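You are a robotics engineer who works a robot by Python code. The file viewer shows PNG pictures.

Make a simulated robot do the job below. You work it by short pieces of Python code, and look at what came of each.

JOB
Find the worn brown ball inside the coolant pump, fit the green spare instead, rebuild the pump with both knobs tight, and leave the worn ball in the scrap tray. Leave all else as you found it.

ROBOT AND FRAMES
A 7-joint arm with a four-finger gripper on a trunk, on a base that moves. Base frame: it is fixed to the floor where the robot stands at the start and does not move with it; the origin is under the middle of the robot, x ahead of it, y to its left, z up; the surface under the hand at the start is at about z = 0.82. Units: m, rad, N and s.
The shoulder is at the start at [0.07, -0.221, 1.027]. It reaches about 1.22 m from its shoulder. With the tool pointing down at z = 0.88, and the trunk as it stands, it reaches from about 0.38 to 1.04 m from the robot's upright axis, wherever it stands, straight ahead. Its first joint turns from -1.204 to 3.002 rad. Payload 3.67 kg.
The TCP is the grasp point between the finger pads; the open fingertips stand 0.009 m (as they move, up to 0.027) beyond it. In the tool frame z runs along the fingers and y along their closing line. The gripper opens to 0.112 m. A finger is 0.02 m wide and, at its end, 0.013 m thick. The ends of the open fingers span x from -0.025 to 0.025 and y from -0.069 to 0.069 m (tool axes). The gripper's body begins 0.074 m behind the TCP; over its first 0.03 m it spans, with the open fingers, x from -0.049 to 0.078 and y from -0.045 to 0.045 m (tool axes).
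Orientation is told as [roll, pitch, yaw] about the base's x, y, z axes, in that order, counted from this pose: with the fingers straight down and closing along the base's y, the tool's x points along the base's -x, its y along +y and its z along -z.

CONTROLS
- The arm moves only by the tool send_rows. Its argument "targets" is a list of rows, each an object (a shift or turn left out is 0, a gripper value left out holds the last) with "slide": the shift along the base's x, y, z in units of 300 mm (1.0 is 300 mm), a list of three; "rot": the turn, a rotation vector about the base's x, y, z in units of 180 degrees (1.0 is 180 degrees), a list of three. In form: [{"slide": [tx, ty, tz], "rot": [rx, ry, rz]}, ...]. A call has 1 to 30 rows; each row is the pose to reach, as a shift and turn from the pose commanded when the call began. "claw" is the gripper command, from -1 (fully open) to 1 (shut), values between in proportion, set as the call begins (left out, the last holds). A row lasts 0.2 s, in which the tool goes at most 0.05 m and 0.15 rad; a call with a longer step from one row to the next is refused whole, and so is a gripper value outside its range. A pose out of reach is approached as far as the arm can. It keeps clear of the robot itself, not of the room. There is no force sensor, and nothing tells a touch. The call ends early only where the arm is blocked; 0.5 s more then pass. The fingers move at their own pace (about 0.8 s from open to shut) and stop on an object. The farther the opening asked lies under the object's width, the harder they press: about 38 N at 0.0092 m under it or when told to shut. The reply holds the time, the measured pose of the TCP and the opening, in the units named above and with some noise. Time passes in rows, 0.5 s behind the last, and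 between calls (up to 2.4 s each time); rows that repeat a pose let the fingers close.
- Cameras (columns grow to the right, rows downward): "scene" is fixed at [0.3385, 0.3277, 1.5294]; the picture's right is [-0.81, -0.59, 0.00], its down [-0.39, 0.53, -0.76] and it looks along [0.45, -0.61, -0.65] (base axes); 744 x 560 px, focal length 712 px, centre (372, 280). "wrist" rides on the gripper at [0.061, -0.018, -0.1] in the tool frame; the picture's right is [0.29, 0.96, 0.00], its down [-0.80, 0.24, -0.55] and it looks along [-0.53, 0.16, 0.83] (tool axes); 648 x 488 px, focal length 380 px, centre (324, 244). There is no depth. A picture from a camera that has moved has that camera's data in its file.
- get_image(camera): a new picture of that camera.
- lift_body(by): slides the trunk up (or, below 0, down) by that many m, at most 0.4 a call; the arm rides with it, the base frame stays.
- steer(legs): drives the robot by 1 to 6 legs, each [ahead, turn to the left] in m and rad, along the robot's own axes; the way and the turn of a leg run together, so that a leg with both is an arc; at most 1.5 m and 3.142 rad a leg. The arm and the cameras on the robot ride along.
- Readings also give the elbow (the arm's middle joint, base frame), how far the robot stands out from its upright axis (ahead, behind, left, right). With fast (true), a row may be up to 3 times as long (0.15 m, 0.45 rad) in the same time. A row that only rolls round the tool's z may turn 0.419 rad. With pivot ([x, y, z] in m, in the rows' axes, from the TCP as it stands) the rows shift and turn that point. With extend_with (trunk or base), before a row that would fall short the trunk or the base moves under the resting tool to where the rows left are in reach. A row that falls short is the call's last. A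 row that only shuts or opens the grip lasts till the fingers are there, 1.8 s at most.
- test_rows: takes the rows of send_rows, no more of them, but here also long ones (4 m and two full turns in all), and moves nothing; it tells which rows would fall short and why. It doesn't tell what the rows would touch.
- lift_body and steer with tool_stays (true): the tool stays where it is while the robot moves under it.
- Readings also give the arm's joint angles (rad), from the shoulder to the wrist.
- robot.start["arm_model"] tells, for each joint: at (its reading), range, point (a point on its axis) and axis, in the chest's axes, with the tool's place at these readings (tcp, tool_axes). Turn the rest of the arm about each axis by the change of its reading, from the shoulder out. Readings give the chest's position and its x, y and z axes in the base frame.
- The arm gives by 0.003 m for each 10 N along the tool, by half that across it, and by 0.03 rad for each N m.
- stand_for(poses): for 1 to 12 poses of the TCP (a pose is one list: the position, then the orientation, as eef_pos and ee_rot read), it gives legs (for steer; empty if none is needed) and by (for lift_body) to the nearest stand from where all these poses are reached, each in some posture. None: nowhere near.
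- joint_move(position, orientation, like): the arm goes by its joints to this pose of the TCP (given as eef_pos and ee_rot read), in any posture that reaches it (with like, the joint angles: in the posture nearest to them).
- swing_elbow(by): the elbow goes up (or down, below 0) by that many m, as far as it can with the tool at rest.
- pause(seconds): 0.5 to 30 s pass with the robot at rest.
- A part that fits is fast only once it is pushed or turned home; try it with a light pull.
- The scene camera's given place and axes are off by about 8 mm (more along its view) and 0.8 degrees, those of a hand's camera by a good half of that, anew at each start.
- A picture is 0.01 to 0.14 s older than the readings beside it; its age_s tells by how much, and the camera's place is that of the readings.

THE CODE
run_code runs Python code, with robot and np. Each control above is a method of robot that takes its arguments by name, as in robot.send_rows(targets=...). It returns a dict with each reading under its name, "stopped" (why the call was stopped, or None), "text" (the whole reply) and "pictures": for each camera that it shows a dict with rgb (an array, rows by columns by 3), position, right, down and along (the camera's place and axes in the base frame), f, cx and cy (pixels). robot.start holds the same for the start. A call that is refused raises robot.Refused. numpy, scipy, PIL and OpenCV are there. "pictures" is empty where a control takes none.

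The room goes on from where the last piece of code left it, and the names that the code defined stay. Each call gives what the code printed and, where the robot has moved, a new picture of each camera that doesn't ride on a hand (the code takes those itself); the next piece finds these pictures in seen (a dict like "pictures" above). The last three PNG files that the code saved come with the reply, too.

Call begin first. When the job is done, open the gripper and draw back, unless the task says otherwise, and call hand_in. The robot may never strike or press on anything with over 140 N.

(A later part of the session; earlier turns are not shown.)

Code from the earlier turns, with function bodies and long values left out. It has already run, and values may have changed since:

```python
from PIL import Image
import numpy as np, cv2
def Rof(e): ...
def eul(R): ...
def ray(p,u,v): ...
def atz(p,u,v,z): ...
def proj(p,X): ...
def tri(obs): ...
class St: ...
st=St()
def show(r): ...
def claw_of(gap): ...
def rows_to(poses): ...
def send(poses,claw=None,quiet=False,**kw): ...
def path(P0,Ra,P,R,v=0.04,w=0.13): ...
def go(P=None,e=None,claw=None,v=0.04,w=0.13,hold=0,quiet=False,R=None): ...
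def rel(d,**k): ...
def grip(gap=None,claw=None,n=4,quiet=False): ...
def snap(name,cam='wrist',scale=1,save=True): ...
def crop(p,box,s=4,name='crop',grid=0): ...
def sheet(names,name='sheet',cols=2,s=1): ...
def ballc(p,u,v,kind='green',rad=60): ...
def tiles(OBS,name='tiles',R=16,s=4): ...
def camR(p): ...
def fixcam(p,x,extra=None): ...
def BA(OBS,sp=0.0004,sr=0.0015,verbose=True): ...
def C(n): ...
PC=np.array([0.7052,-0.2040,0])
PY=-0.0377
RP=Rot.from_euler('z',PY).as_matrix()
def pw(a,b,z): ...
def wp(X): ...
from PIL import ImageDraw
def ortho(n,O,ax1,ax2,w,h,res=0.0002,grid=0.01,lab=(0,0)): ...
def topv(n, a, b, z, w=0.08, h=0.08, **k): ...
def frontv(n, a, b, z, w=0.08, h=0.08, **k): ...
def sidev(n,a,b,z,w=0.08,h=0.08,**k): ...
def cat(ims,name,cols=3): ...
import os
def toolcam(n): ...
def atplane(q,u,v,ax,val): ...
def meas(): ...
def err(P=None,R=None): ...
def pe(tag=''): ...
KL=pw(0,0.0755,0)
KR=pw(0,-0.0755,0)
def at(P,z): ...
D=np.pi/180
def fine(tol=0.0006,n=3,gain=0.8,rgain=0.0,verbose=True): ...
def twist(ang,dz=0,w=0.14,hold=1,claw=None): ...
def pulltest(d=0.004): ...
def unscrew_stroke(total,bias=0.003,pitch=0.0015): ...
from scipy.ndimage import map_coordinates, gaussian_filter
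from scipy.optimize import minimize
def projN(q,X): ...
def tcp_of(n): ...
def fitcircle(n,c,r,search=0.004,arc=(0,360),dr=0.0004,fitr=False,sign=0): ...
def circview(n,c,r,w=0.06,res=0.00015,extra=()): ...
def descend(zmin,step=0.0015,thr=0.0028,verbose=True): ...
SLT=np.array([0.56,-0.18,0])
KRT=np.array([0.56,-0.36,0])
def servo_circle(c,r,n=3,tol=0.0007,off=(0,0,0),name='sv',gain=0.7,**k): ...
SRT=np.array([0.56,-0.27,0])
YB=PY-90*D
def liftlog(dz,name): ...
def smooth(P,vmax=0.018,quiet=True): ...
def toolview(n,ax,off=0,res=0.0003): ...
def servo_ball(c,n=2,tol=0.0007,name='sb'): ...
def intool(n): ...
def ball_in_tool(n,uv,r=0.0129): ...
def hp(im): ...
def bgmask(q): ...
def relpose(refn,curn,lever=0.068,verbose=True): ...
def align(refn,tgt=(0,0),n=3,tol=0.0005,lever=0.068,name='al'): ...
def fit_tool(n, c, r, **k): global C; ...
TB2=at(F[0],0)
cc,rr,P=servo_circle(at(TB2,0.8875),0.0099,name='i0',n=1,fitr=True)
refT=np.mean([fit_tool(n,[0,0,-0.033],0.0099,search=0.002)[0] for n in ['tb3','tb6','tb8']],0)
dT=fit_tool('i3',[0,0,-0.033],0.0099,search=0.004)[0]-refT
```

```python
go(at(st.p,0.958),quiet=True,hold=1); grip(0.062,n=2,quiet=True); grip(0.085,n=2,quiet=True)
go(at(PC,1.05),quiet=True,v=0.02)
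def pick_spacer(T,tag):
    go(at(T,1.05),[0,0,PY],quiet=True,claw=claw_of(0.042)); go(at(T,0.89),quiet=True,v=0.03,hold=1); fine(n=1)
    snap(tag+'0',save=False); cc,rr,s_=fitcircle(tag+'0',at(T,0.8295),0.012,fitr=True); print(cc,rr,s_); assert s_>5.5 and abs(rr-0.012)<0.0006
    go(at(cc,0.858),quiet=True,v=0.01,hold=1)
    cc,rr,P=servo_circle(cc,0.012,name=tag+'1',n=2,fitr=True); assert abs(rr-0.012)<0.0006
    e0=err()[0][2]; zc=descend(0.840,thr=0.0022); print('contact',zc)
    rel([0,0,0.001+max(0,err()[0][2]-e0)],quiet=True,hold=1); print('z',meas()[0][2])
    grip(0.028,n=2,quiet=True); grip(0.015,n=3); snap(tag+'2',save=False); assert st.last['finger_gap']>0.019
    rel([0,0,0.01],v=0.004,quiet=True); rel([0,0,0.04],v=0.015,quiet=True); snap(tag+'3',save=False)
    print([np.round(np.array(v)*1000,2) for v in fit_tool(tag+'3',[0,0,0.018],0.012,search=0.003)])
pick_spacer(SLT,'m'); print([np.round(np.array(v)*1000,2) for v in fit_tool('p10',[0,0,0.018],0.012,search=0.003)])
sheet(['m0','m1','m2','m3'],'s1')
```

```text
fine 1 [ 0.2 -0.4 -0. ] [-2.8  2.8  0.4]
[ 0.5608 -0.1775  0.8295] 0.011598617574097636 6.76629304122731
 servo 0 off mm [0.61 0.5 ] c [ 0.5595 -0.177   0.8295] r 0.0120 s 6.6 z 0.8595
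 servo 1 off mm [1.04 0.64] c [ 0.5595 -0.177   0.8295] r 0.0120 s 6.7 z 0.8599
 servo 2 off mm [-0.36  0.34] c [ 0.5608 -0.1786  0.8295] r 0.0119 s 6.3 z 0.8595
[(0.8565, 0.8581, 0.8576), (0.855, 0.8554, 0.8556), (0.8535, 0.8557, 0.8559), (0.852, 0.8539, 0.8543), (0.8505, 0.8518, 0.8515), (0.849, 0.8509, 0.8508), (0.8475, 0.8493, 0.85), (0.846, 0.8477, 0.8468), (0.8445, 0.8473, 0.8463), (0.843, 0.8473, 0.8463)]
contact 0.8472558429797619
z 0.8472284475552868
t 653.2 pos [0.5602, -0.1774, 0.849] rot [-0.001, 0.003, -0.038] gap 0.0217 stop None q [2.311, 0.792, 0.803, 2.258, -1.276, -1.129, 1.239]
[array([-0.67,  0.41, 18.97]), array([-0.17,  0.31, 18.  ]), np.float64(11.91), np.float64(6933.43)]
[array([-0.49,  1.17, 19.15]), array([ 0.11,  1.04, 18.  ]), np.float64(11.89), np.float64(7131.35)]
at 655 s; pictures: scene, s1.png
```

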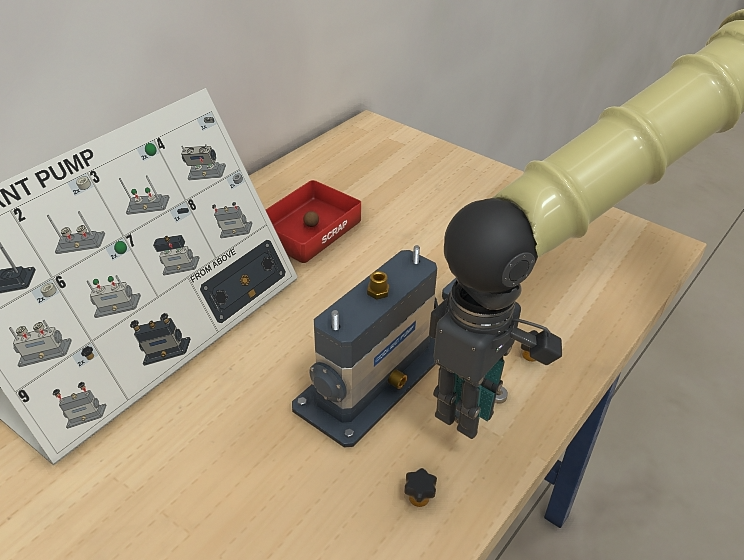

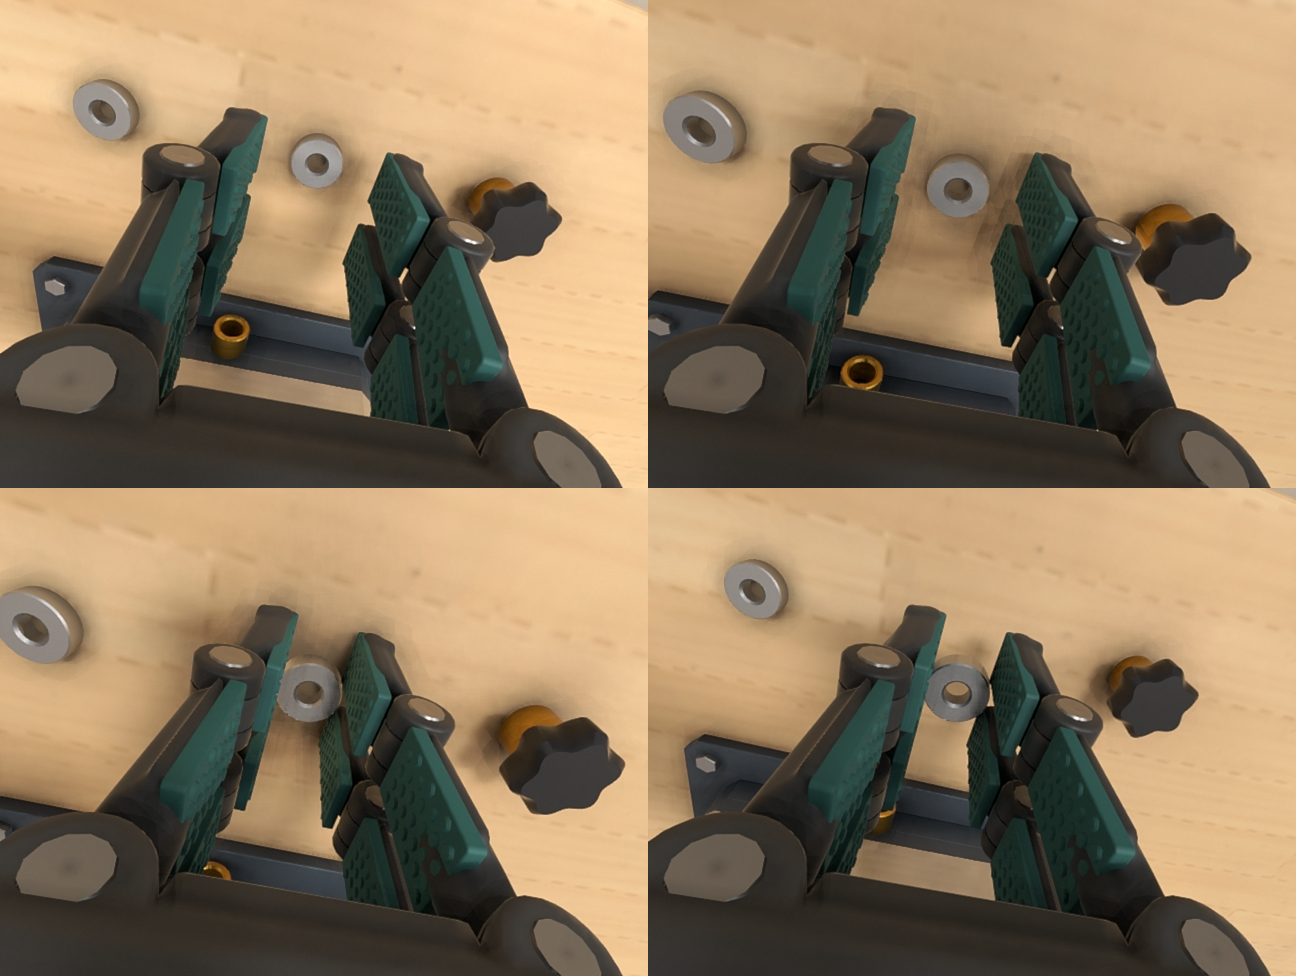

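```python
go(at(SLT,1.07),quiet=True,v=0.03); go(at(KL,1.07),quiet=True,v=0.03,hold=1); fine(n=1); snap('n0',scale=2)
def rodvec(n,K):
    c1,r1,s1=fitcircle(n,at(K,0.991),0.0031,search=0.002,fitr=True,dr=0.0003)
    c2,r2,s2=fitcircle(n,at(PC,0.991),0.0099,search=0.003,fitr=True)
    print('rod',wp(c1),r1,s1,'fit',wp(c2),r2,s2,'vec',wp(c1)-wp(c2))
    cat([circview(n,c1,r1,w=0.03,res=0.00007),circview(n,c2,r2,w=0.03,res=0.00007)],'o1')
    return c1-c2
VL=rodvec('n0',KL)
```

```text
fine 1 [ 0.3 -1.3 -0.2] [ 0.2  3.3 -0.1]
rod [0.0001 0.0773 0.991 ] 0.003159226221965554 7.080777890597149 fit [0.0001 0.0001 0.991 ] 0.009984282643103807 8.233554114019181 vec [0.     0.0772 0.    ]
at 659 s; pictures: scene, n0.png, o1.png
```

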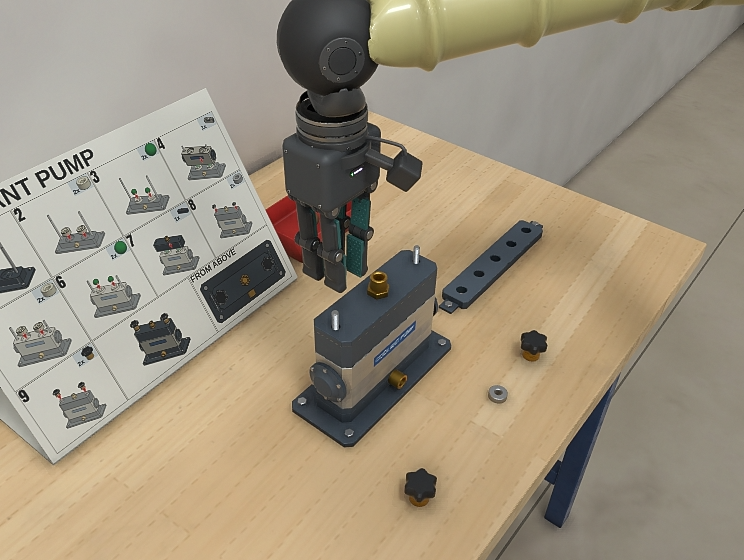

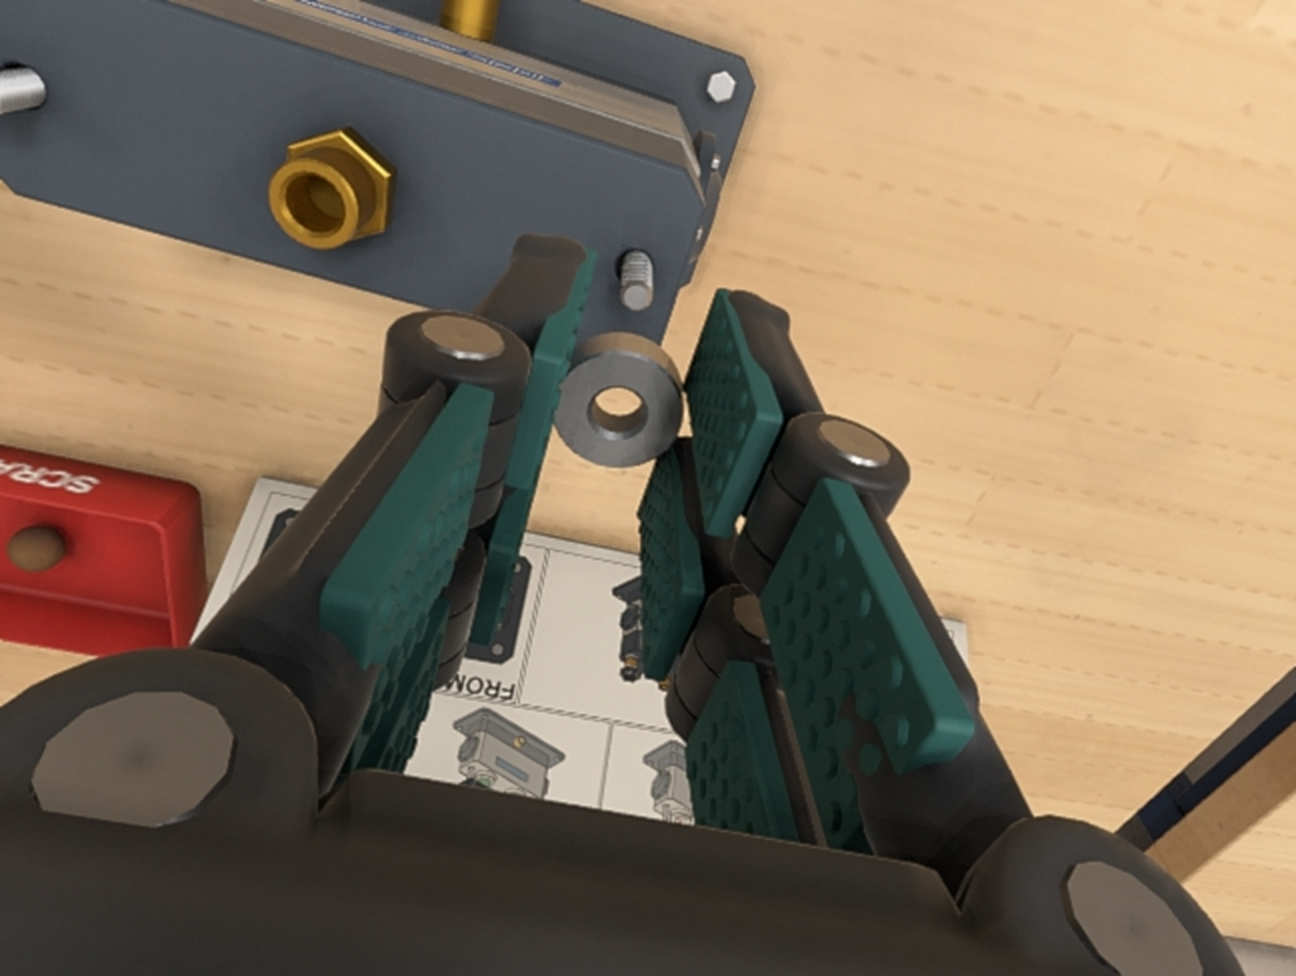

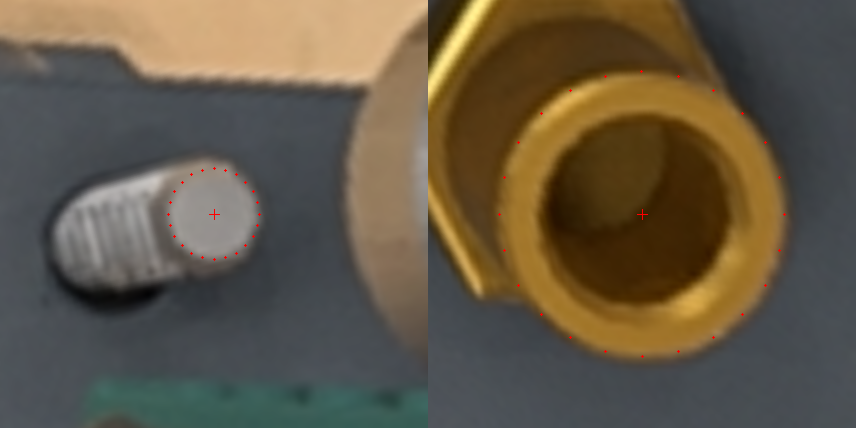

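```python
def servo_rod(V,off,n=3,tol=0.0005,name='sr'):
    for i in range(n+1):
        snap(name,save=False); c2,r2,s2=fitcircle(name,at(PC,0.991),0.0099,search=0.004,fitr=True); assert s2>5
        P,Rt=tcp_of(name); d=c2+V-(P+Rt@np.array(off)); d[2]=0
        print(' rod off',np.round(d[:2]*1000,2),'r %.5f z %.4f'%(r2,P[2]))
        if np.linalg.norm(d)<tol or i==n: break
        P0=st.p.copy(); st.p=st.p-d*0.7; send([(P0,st.R)]*2,quiet=True)
VL=RP@np.array([0,0.0767,0])
go(at(KL,1.0235),quiet=True,v=0.01,hold=1)
servo_rod(VL,(-0.0003,0.0004,0.027))
zc=descend(1.008,step=0.002,thr=0.0022); snap('n1',save=False)
sheet(['sr','n1'],'s1'); crop('n1',(260,150,360,250),6,'crop')
```

```text
rod off [1.   1.07] r 0.00997 z 1.0226
 rod off [-1.65  1.28] r 0.00989 z 1.0209
 rod off [0.3  0.28] r 0.00995 z 1.0207
[(1.0215, 1.019, 1.0192), (1.0195, 1.0161, 1.0159), (1.0175, 1.0141, 1.0162), (1.0155, 1.0122, 1.0137), (1.0135, 1.0105, 1.0106), (1.0115, 1.0098, 1.0085), (1.0095, 1.0073, 1.0064), (1.008, 1.0056, 1.004)]
at 667 s; pictures: scene, s1.png, crop.png
```

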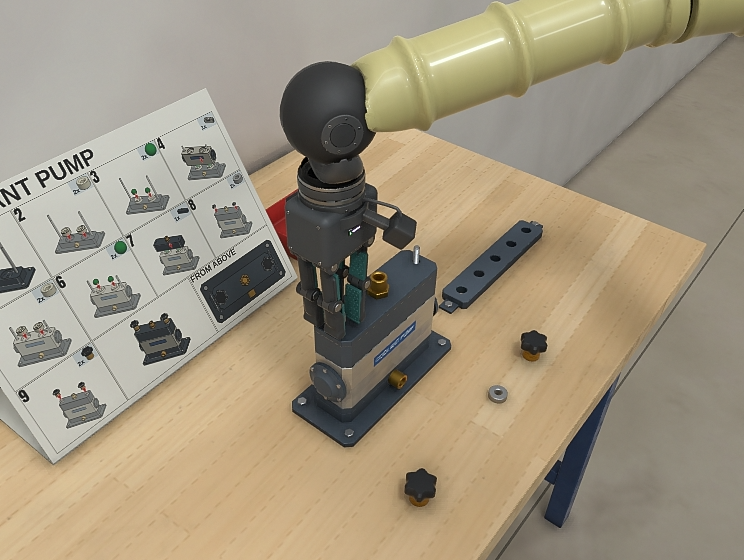

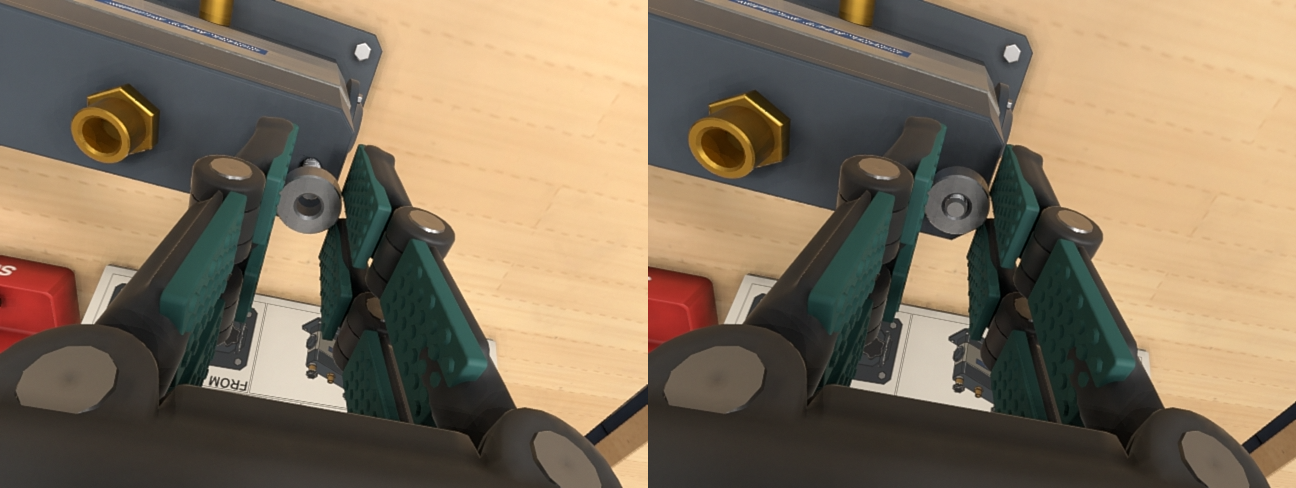

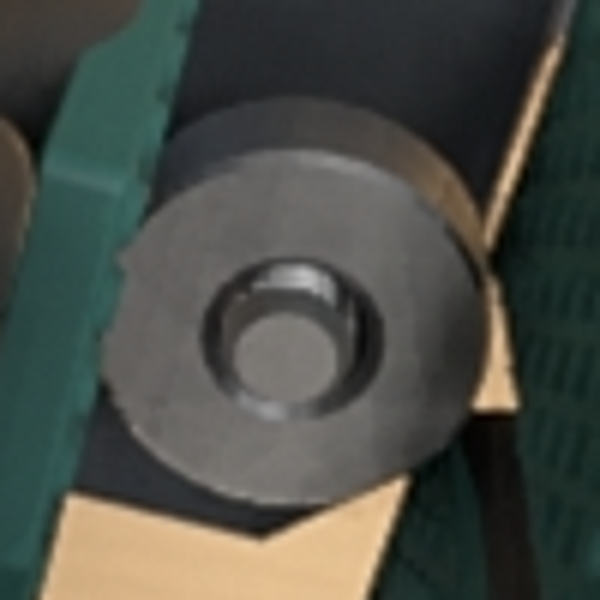

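```python
zc=descend(0.990,step=0.0015,thr=0.0022); print(zc); rel([0,0,0.0015],quiet=True)
grip(0.027,n=2,quiet=True); grip(0.042,n=2,quiet=True); snap('n2',save=False)
go(at(KL,1.05),quiet=True,v=0.012); snap('n3',save=False)
pick_spacer(SRT,'mr')
go(at(SRT,1.07),quiet=True,v=0.03); go(at(KR,1.07),quiet=True,v=0.03,hold=1); fine(n=1); snap('n4',save=False)
VR=rodvec('n4',KR)
sheet(['n2','n3','mr2','n4'],'s1')
```

```text
[(1.0065, 1.0037, 1.0026), (1.005, 1.0022, 1.0025), (1.0035, 1.0002, 0.9992), (1.002, 0.9986, 0.9991), (1.0005, 0.9981, 0.9965), (0.999, 0.9948, 0.9951), (0.9975, 0.9931, 0.9941), (0.996, 0.993, 0.9941), (0.9945, 0.9954, 0.9941)]
0.9953727614169995
fine 1 [-1.2 -0.9 -1.5] [0.3 0.2 1.8]
[ 0.5602 -0.2712  0.8295] 0.01171099423698605 6.170299262958196
 servo 0 off mm [-0.2   1.43] c [ 0.5604 -0.2699  0.8295] r 0.0119 s 6.7 z 0.8548
 servo 1 off mm [0.77 1.18] c [ 0.5613 -0.2703  0.8295] r 0.0120 s 6.8 z 0.8553
 servo 2 off mm [0.19 0.03] c [ 0.5603 -0.2702  0.8295] r 0.0119 s 6.4 z 0.8557
[(0.8565, 0.8554, 0.8547), (0.855, 0.8522, 0.8534), (0.8535, 0.8506, 0.8518), (0.852, 0.8499, 0.8504), (0.8505, 0.8464, 0.8476), (0.849, 0.8463, 0.8475), (0.8475, 0.8468, 0.8475), (0.846, 0.8466, 0.8475)]
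contact 0.8466323332521453
z 0.8466830251089497
t 688.3 pos [0.5609, -0.2694, 0.8475] rot [0.003, -0.001, -0.039] gap 0.0216 stop None q [2.351, 1.005, 0.747, 2.26, -1.339, -1.232, 1.086]
[array([-0.63,  0.44, 18.37]), array([-0.44,  0.4 , 18.  ]), np.float64(11.96), np.float64(7034.12)]
fine 1 [1.4 0.4 1.6] [-1.1  5.5  1.3]
rod [ 0.0007 -0.0757  0.991 ] 0.0030943220950566774 7.584154047206537 fit [ 0.0006 -0.0001  0.991 ] 0.0097683538370675 8.172654192420715 vec [ 0.0001 -0.0756  0.    ]
at 694 s; pictures: scene, o1.png, s1.png
```

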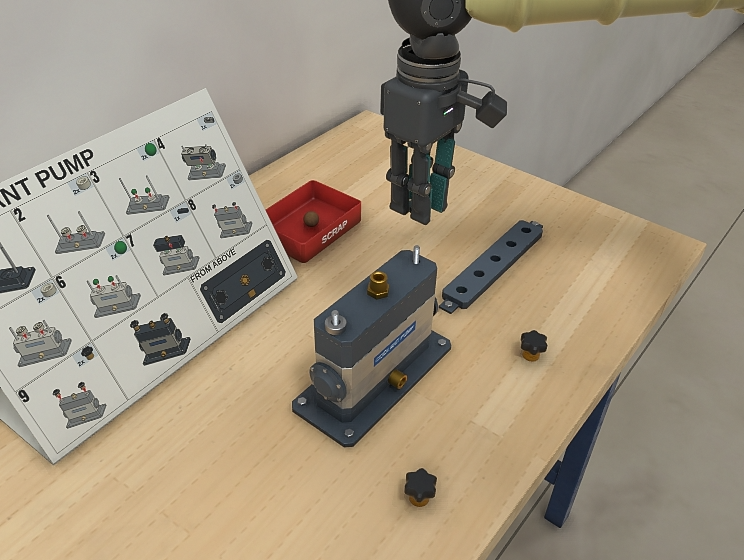

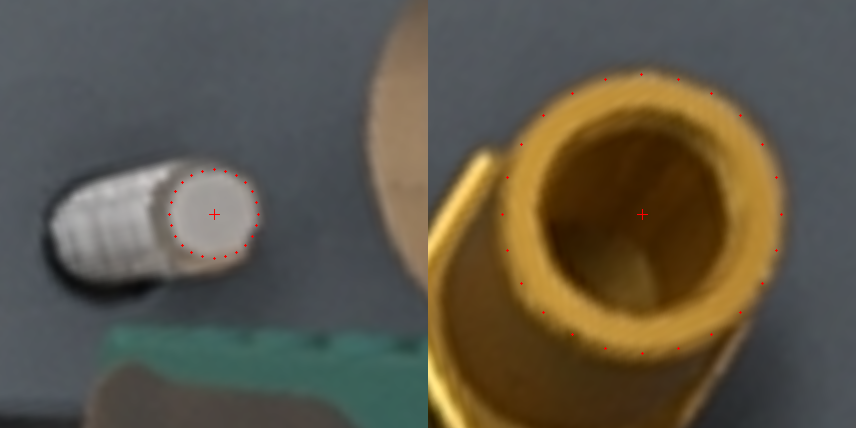

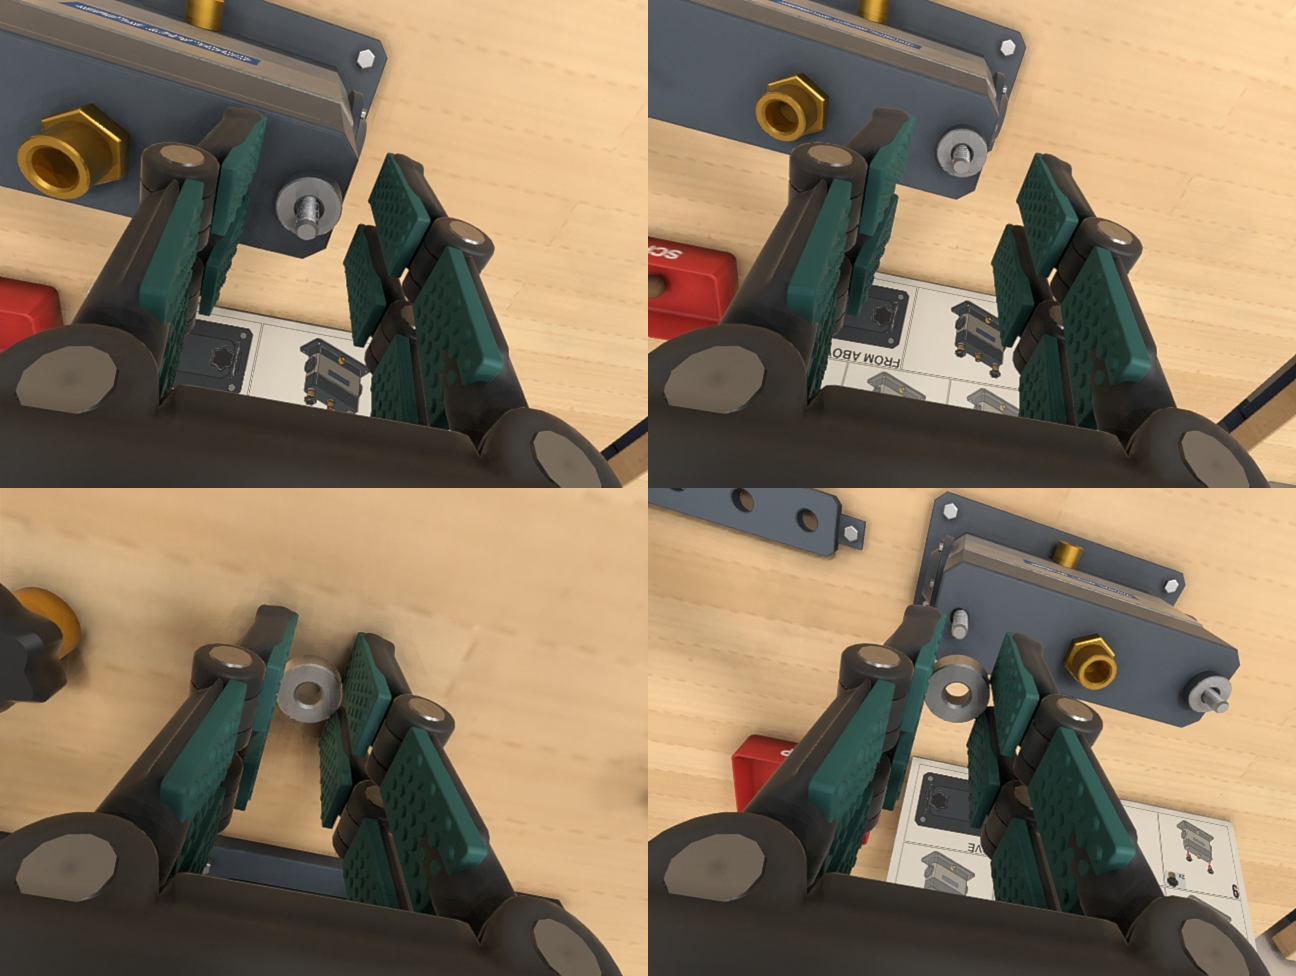

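```python
VR=RP@np.array([0.0001,-0.0757,0])
go(at(KR,1.0235),quiet=True,v=0.01,hold=1)
servo_rod(VR,(-0.0004,0.0004,0.027))
zc=descend(1.007,step=0.002,thr=0.0022); snap('n5',save=False)
sheet(['sr','n5'],'s1'); crop('n5',(260,150,360,250),6,'crop')
```

```text
rod off [-1.23 -2.68] r 0.00980 z 1.0231
 rod off [0.07 0.36] r 0.00984 z 1.0235
[(1.0215, 1.022, 1.0224), (1.0195, 1.0204, 1.0204), (1.0175, 1.0187, 1.018), (1.0155, 1.016, 1.0169), (1.0135, 1.0129, 1.0144), (1.0115, 1.0115, 1.012), (1.0095, 1.0104, 1.0107), (1.0075, 1.009, 1.0105), (1.007, 1.0086, 1.0079)]
at 700 s; pictures: scene, s1.png, crop.png
```

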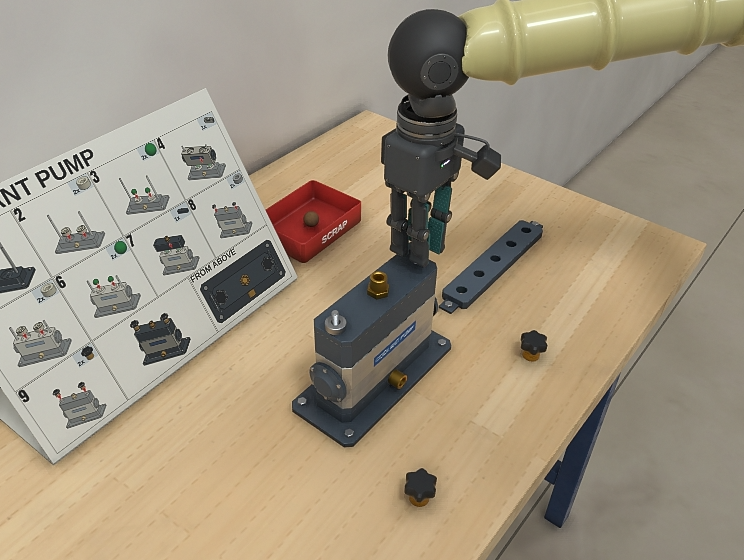

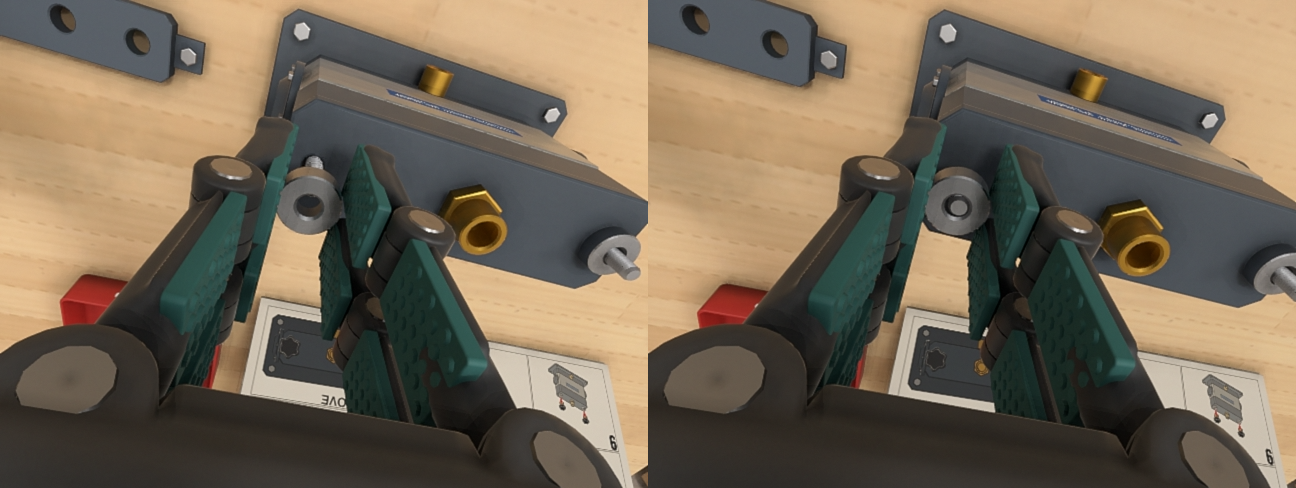

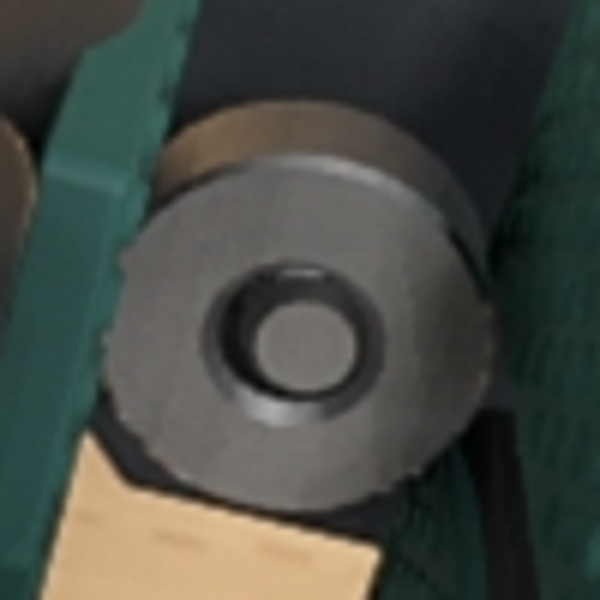

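```python
zc=descend(0.988,step=0.0015,thr=0.0022); print(zc); rel([0,0,0.002],quiet=True)
grip(0.027,n=2,quiet=True); grip(0.042,n=2,quiet=True); snap('n6',save=False)
go(at(KR,1.05),quiet=True,v=0.012); snap('n7',save=False)
go(at(KRT,1.05),[0,0,PY],quiet=True,claw=claw_of(0.06)); go(at(KRT,0.90),quiet=True,v=0.03,hold=1); fine(n=1); snap('q0',save=False)
sheet(['n6','n7','r8','q0'],'s1')
cat([ortho('q0',at(KRT,0.8505),[1,0,0],[0,1,0],0.06,0.06,res=0.0001,lab=(KRT[0],KRT[1])),topv('c1',0,-0.0755,1.006,0.06,0.06,res=0.0001)],'o1')
```

```text
[(1.0055, 1.0064, 1.0076), (1.004, 1.0051, 1.0044), (1.0025, 1.0038, 1.0026), (1.001, 1.0006, 1.0009), (0.9995, 1.0003, 1.0012), (0.998, 0.9987, 0.9996), (0.9965, 0.9981, 0.998), (0.995, 0.9961, 0.9969), (0.9935, 0.9944, 0.9955), (0.992, 0.9937, 0.9941), (0.9905, 0.9933, 0.9936), (0.989, 0.9938, 0.9936)]
0.9938433750094791
fine 1 [0.5 1.3 0.4] [ 0.9  1.6 -2.3]
at 713 s; pictures: scene, s1.png, o1.png
```

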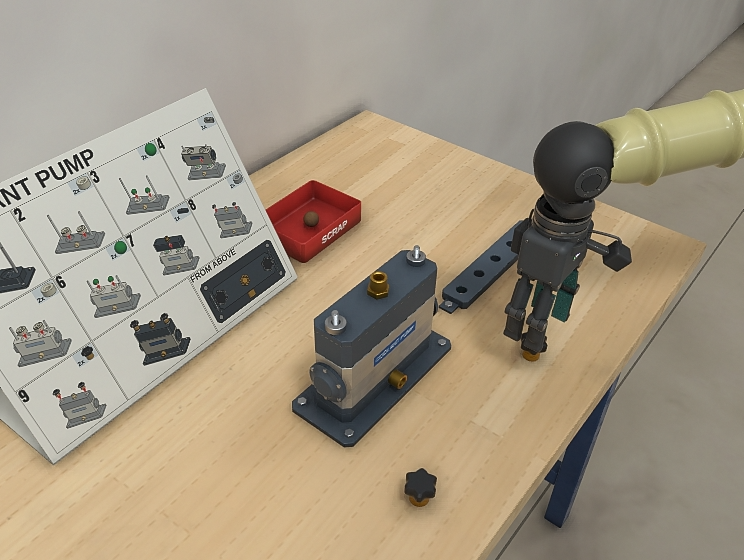

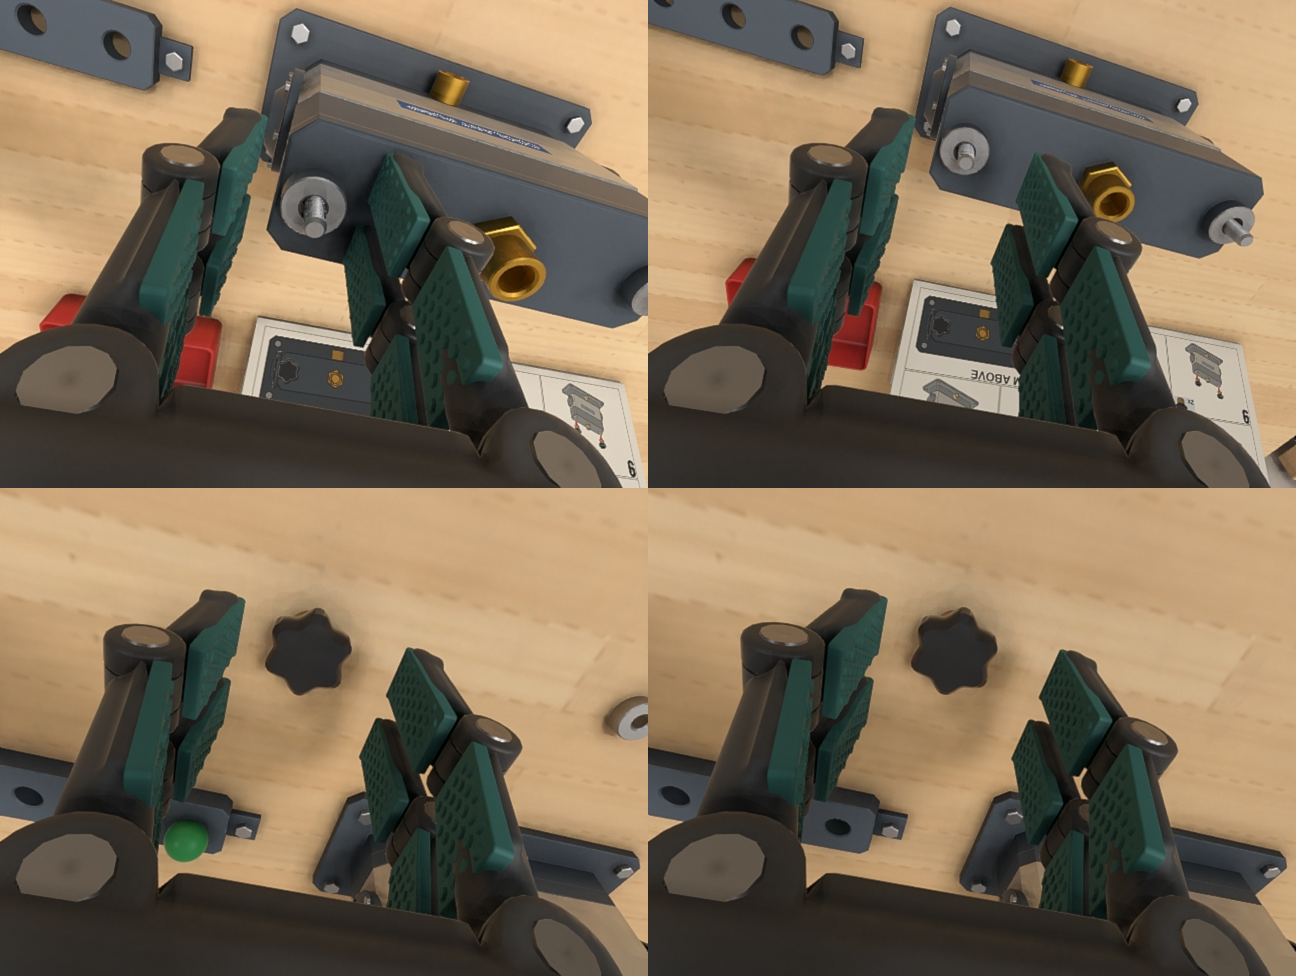

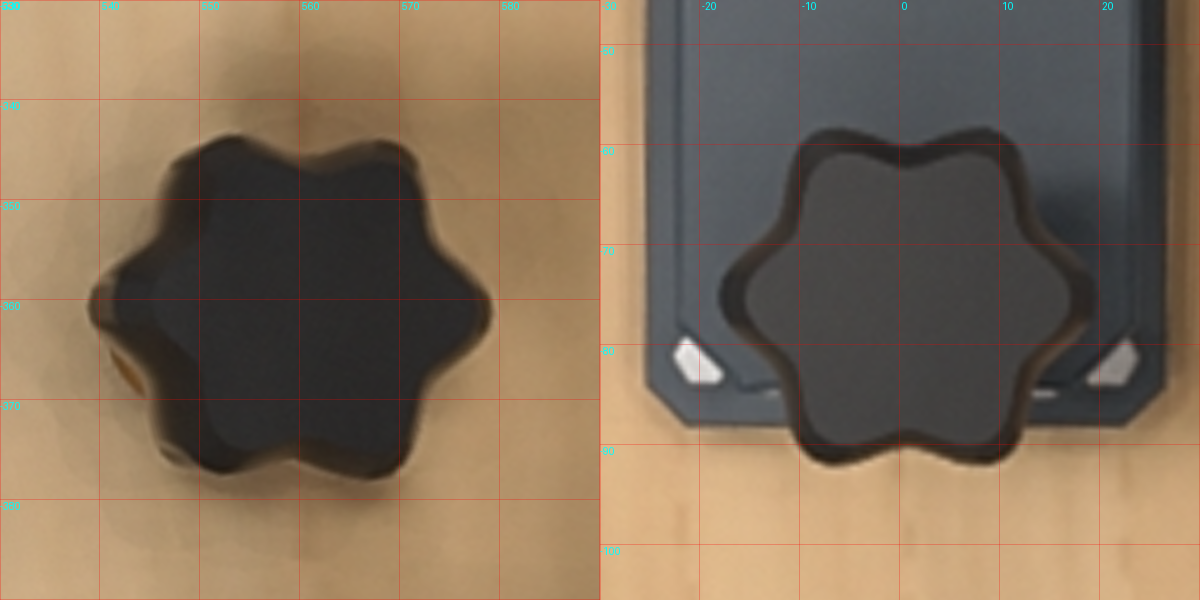

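```python
def fitstar(q,c,far,phi0,search=0.003,half=110,fits=False):
    im=gaussian_filter(q['rgb'].astype(float).mean(2),0.6)
    th=far+np.radians(np.linspace(-half,half,140))
    def pts(x,dr=0):
        r=(0.01705+0.00175*np.cos(6*(th-phi0-x[2])))*(1+(x[3] if len(x)>3 else 0))+dr
        return np.array(c)+np.c_[x[0]+r*np.cos(th),x[1]+r*np.sin(th),0*th]
    def samp(X):
        u,v=projN(q,X); return map_coordinates(im,[v,u],order=1,mode='nearest')
    def sc(x): return -np.mean(np.sqrt(np.abs(samp(pts(x,0.0004))-samp(pts(x,-0.0004)))+1))
    g=np.arange(-search,search+1e-9,0.0005); best=min((sc([a,b,p_]),a,b,p_) for a in g for b in g for p_ in (-0.06,0,0.06))
    scl=np.array([1e-3,1e-3,0.03]+([0.03] if fits else [])); x0=np.array(list(best[1:])+([0] if fits else []))/scl
    s=minimize(lambda x:sc(x*scl),x0,method='Nelder-Mead',options=dict(xatol=0.01,fatol=1e-4,initial_simplex=np.vstack([x0,x0+0.3*np.eye(len(x0))])))
    x=s.x*scl; return np.array(c)+[x[0],x[1],0],phi0+x[2],-s.fun,(x[3] if fits else 0),np.c_[projN(q,pts(x))]
def starview(q,uv,s=6):
    c=uv.mean(0); box=(int(c[0])-70,int(c[1])-85,int(c[0])+70,int(c[1])+55)
    im=Image.fromarray(np.clip((q['rgb']/255.)**0.6*255,0,255).astype(np.uint8)).crop(box).resize((140*s,140*s),Image.BICUBIC); d=ImageDraw.Draw(im)
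    for u,v in uv[::2]: x=(u-box[0]+.5)*s;y=(v-box[1]+.5)*s; d.ellipse([x-1,y-1,x+1,y+1],fill='red')
    return im
def knob_world(n,T,z=0.8505,**k):
    Rt=tcp_of(n)[1]; yaw=eul(Rt)[2]; return fitstar(C(n),at(T,z),yaw,yaw,**k)
for n in ['q0','r8','r7']:
    o=knob_world(n,KRT,fits=True); print(n,o[:4],o[0]-tcp_of(n)[0])
o=knob_world('q0',KRT); assert o[2]>4
go(at(o[0],0.8545),quiet=True,v=0.01,hold=1)
def servo_knob(T,z=0.8505,n=3,tol=0.0005,name='sk'):
    for i in range(n+1):
        snap(name,save=False); o=knob_world(name,T,z,search=0.004); P,Rt=tcp_of(name); d=o[0]-(P+Rt@np.array([0,0.0003,P[2]-z])); d[2]=0
        print(' knob off',np.round(d[:2]*1000,2),'phi %.3f s %.1f z %.4f'%(o[1],o[2],P[2]))
        if np.linalg.norm(d)<tol or i==n: break
        P0=st.p.copy(); st.p=st.p-d*0.7; send([(P0,st.R)]*2,quiet=True)
    return o
o=servo_knob(KRT)
starview(C('sk'),o[4]).save('o1.png')
```

```text
q0 (array([ 0.5601, -0.3608,  0.8505]), np.float64(-0.036158961709292226), np.float64(6.0344217810685326), np.float64(0.00041030571772757314)) [-0.0004 -0.0021 -0.0499]
r8 (array([ 0.5605, -0.3629,  0.8505]), np.float64(-0.03293995516212865), np.float64(6.004085853395385), np.float64(0.0001653194962818883)) [-0.0007 -0.0012 -0.0494]
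r7 (array([ 0.5592, -0.3617,  0.8505]), np.float64(-0.04615772454756426), np.float64(5.353702069902842), np.float64(0.01099456982127483)) [ 0.0002  0.0005 -0.0041]
 knob off [-0.11 -3.19] phi -0.041 s 5.9 z 0.8552
 knob off [ 0.15 -0.52] phi -0.028 s 5.4 z 0.8549
 knob off [-0.58 -0.14] phi -0.034 s 5.4 z 0.8558
 knob off [ 0.75 -0.19] phi -0.033 s 5.3 z 0.8575
at 717 s; pictures: scene, o1.png
```

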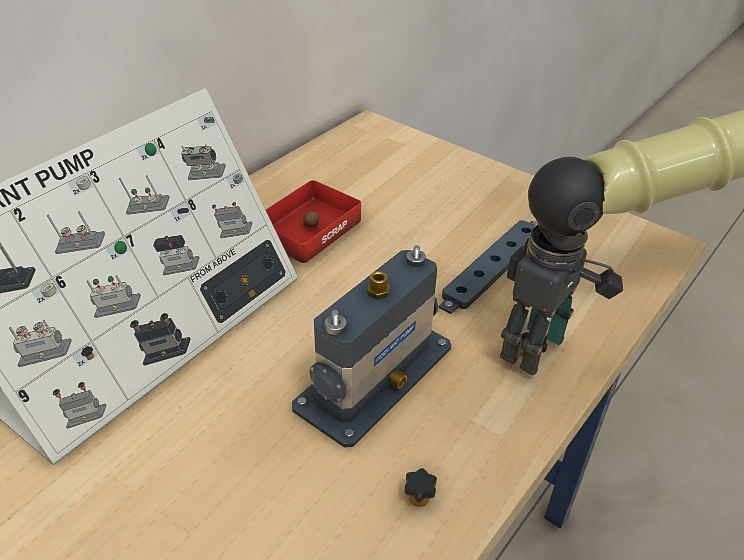

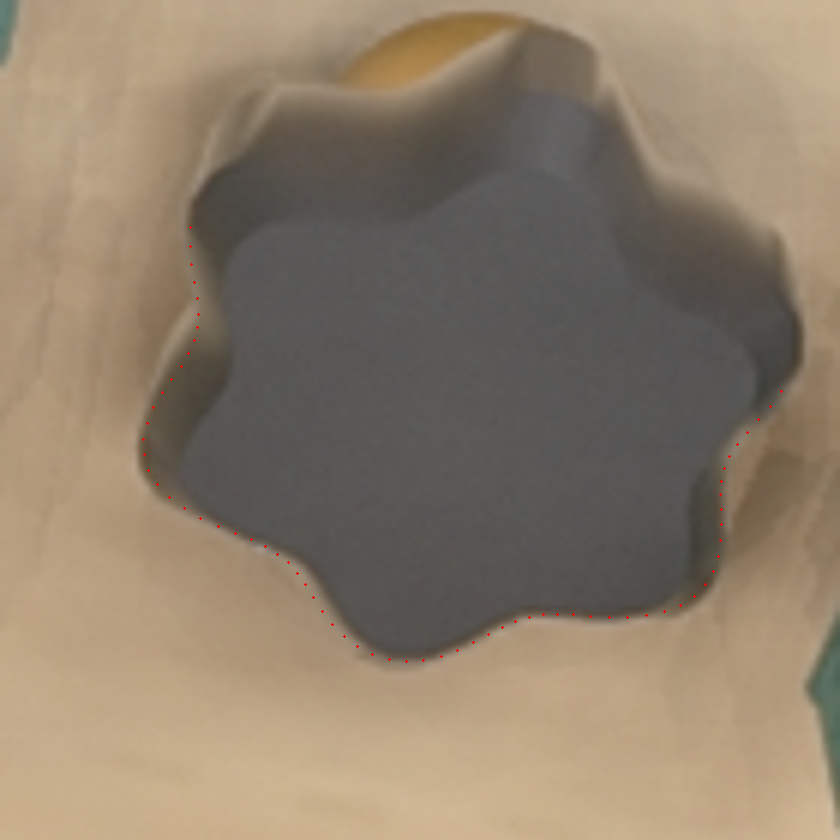

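```python
grip(0.042,n=2,quiet=True); grip(claw=1,n=3); snap('q1',save=False)
rel([0,0,0.01],v=0.004,quiet=True); rel([0,0,0.04],v=0.015,quiet=True); snap('q2',save=False)
def knob_tool(n,z=0.005): 
    o=fitstar(intool(n),[0,0,z],np.pi,np.pi,search=0.003,half=70); return o
for n in ['q1','q2','r5','r6','p2']: o=knob_tool(n); print(n,o[0]*1000,o[1]-np.pi,o[2])
go(at(KRT,1.07),quiet=True,v=0.03); go(at(KR,1.07),quiet=True,v=0.03,hold=1); fine(n=1); snap('q3',save=False)
go(at(KR,1.031),quiet=True,v=0.01,hold=1); pe()
servo_rod(VR,(-0.0003,0.0004,0.0345))
zc=descend(1.010,step=0.0015,thr=0.0025); snap('q4',save=False); pe()
sheet(['q2','q3','sr','q4'],'s1')
```

```text
t 718.6 pos [0.5596, -0.3625, 0.858] rot [0.006, 0.004, -0.039] gap 0.0352 stop None q [2.442, 1.199, 0.686, 2.217, -1.367, -1.367, 0.904]
q1 [0.5416 0.3691 5.    ] -0.007543256943188137 5.754966919235035
q2 [0.3461 0.3131 5.    ] -0.00865107786364705 7.1746645322772675
r5 [-0.9899  0.5096  5.    ] -0.004752248007390936 8.289491212330251
r6 [-0.7758  0.6527  5.    ] 0.0015039322080130368 5.486527114704175
p2 [0.4562 0.4022 5.    ] -0.01925998672651641 5.818476090308164
fine 1 [-1.   0.2  0.1] [ 3.3  4.3 -2.1]
 err mm [-1.9 -1.1 -0.5] mrad [ 2.8  4.4 -2.2] gap 0.0352 q7 0.803
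 rod off [ 1.87 -0.11] r 0.01001 z 1.0305
 rod off [-0.21 -0.08] r 0.00973 z 1.0298
[(1.0295, 1.0282, 1.0281), (1.028, 1.027, 1.0271), (1.0265, 1.0245, 1.0254), (1.025, 1.0243, 1.025), (1.0235, 1.0229, 1.0223), (1.022, 1.0229, 1.0223), (1.0205, 1.0201, 1.0202), (1.019, 1.0199, 1.0201), (1.0175, 1.0182, 1.0178), (1.016, 1.0167, 1.0169), (1.0145, 1.0168, 1.0169)]
 err mm [ 1.4 -0.6  2.3] mrad [ 3.8  1.3 -2.5] gap 0.0352 q7 0.805
at 732 s; pictures: scene, s1.png
```

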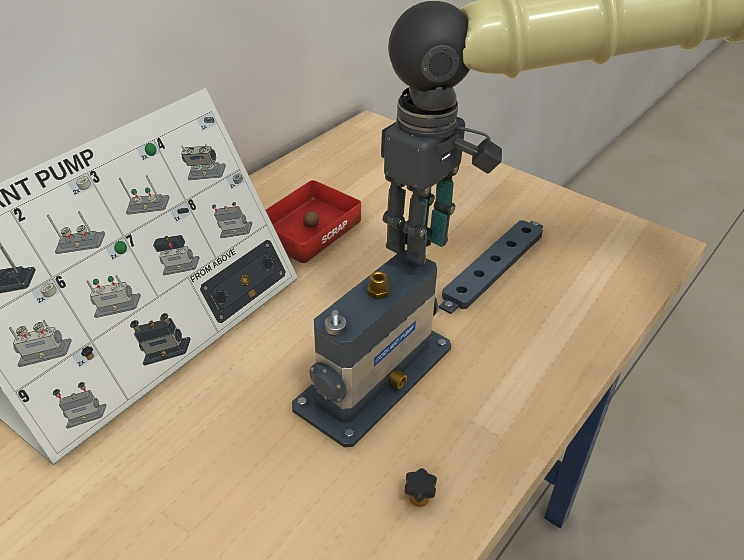

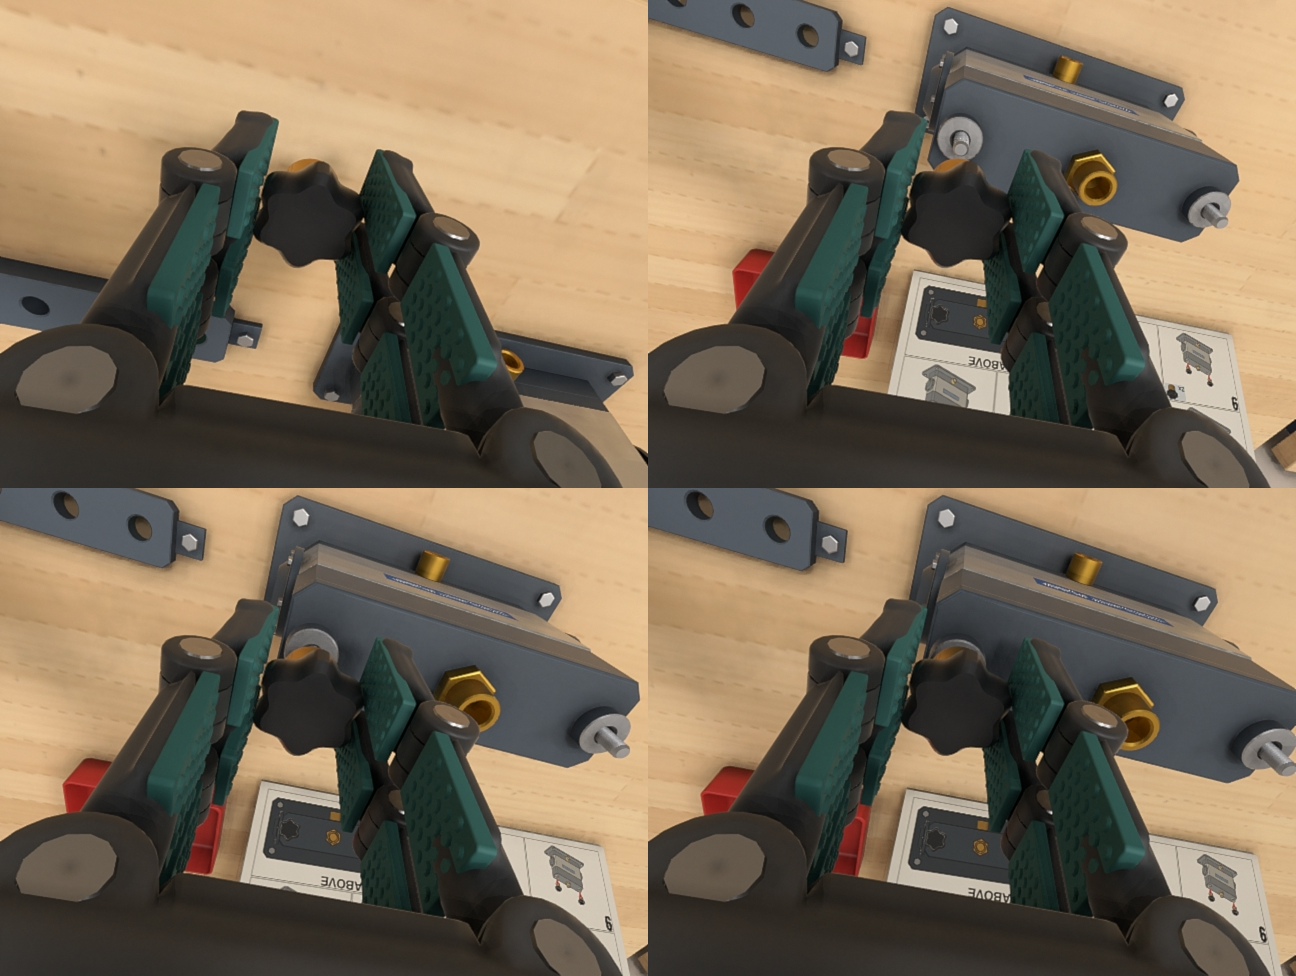

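```python
twist(180*D,w=0.18); pe('back'); print('z',meas()[0][2])
for k in range(5):
    twist(-60*D,dz=-0.00025,w=0.14,hold=0); a,b=pe(str(60*(k+1))); print('  z %.4f'%(st.p[2]+a[2]))
zc=st.p[2]; u=pulltest(0.006); snap('q5',scale=2)
go(at(st.p,zc+0.001),quiet=True)
```

```text
back err mm [ 1.9 -0.3  1.4] mrad [  4.2  -4.4 -17.5] gap 0.0352 q7 -2.238
z 1.0158644800279044
60 err mm [ 0.7 -2.3  1.4] mrad [-2.  -4.7  2.5] gap 0.0352 q7 -1.229
  z 1.0157
120 err mm [-1.2 -2.1  1.5] mrad [-4.1  0.5  0.5] gap 0.0352 q7 -0.206
  z 1.0155
180 err mm [-1.9 -0.9  1.6] mrad [-2.5  5.4  1.6] gap 0.0352 q7 0.808
  z 1.0153
240 err mm [-0.9  1.   1. ] mrad [ 5.7  6.5 -2.6] gap 0.0352 q7 1.799
  z 1.0145
300 err mm [-0.1  1.2  1.9] mrad [ 6.9 -3.1  3.2] gap 0.0352 q7 2.756
  z 1.0151
pull: rose -0.1 of 6.0 mm z0 1.0151
at 746 s; pictures: scene, q5.png
```

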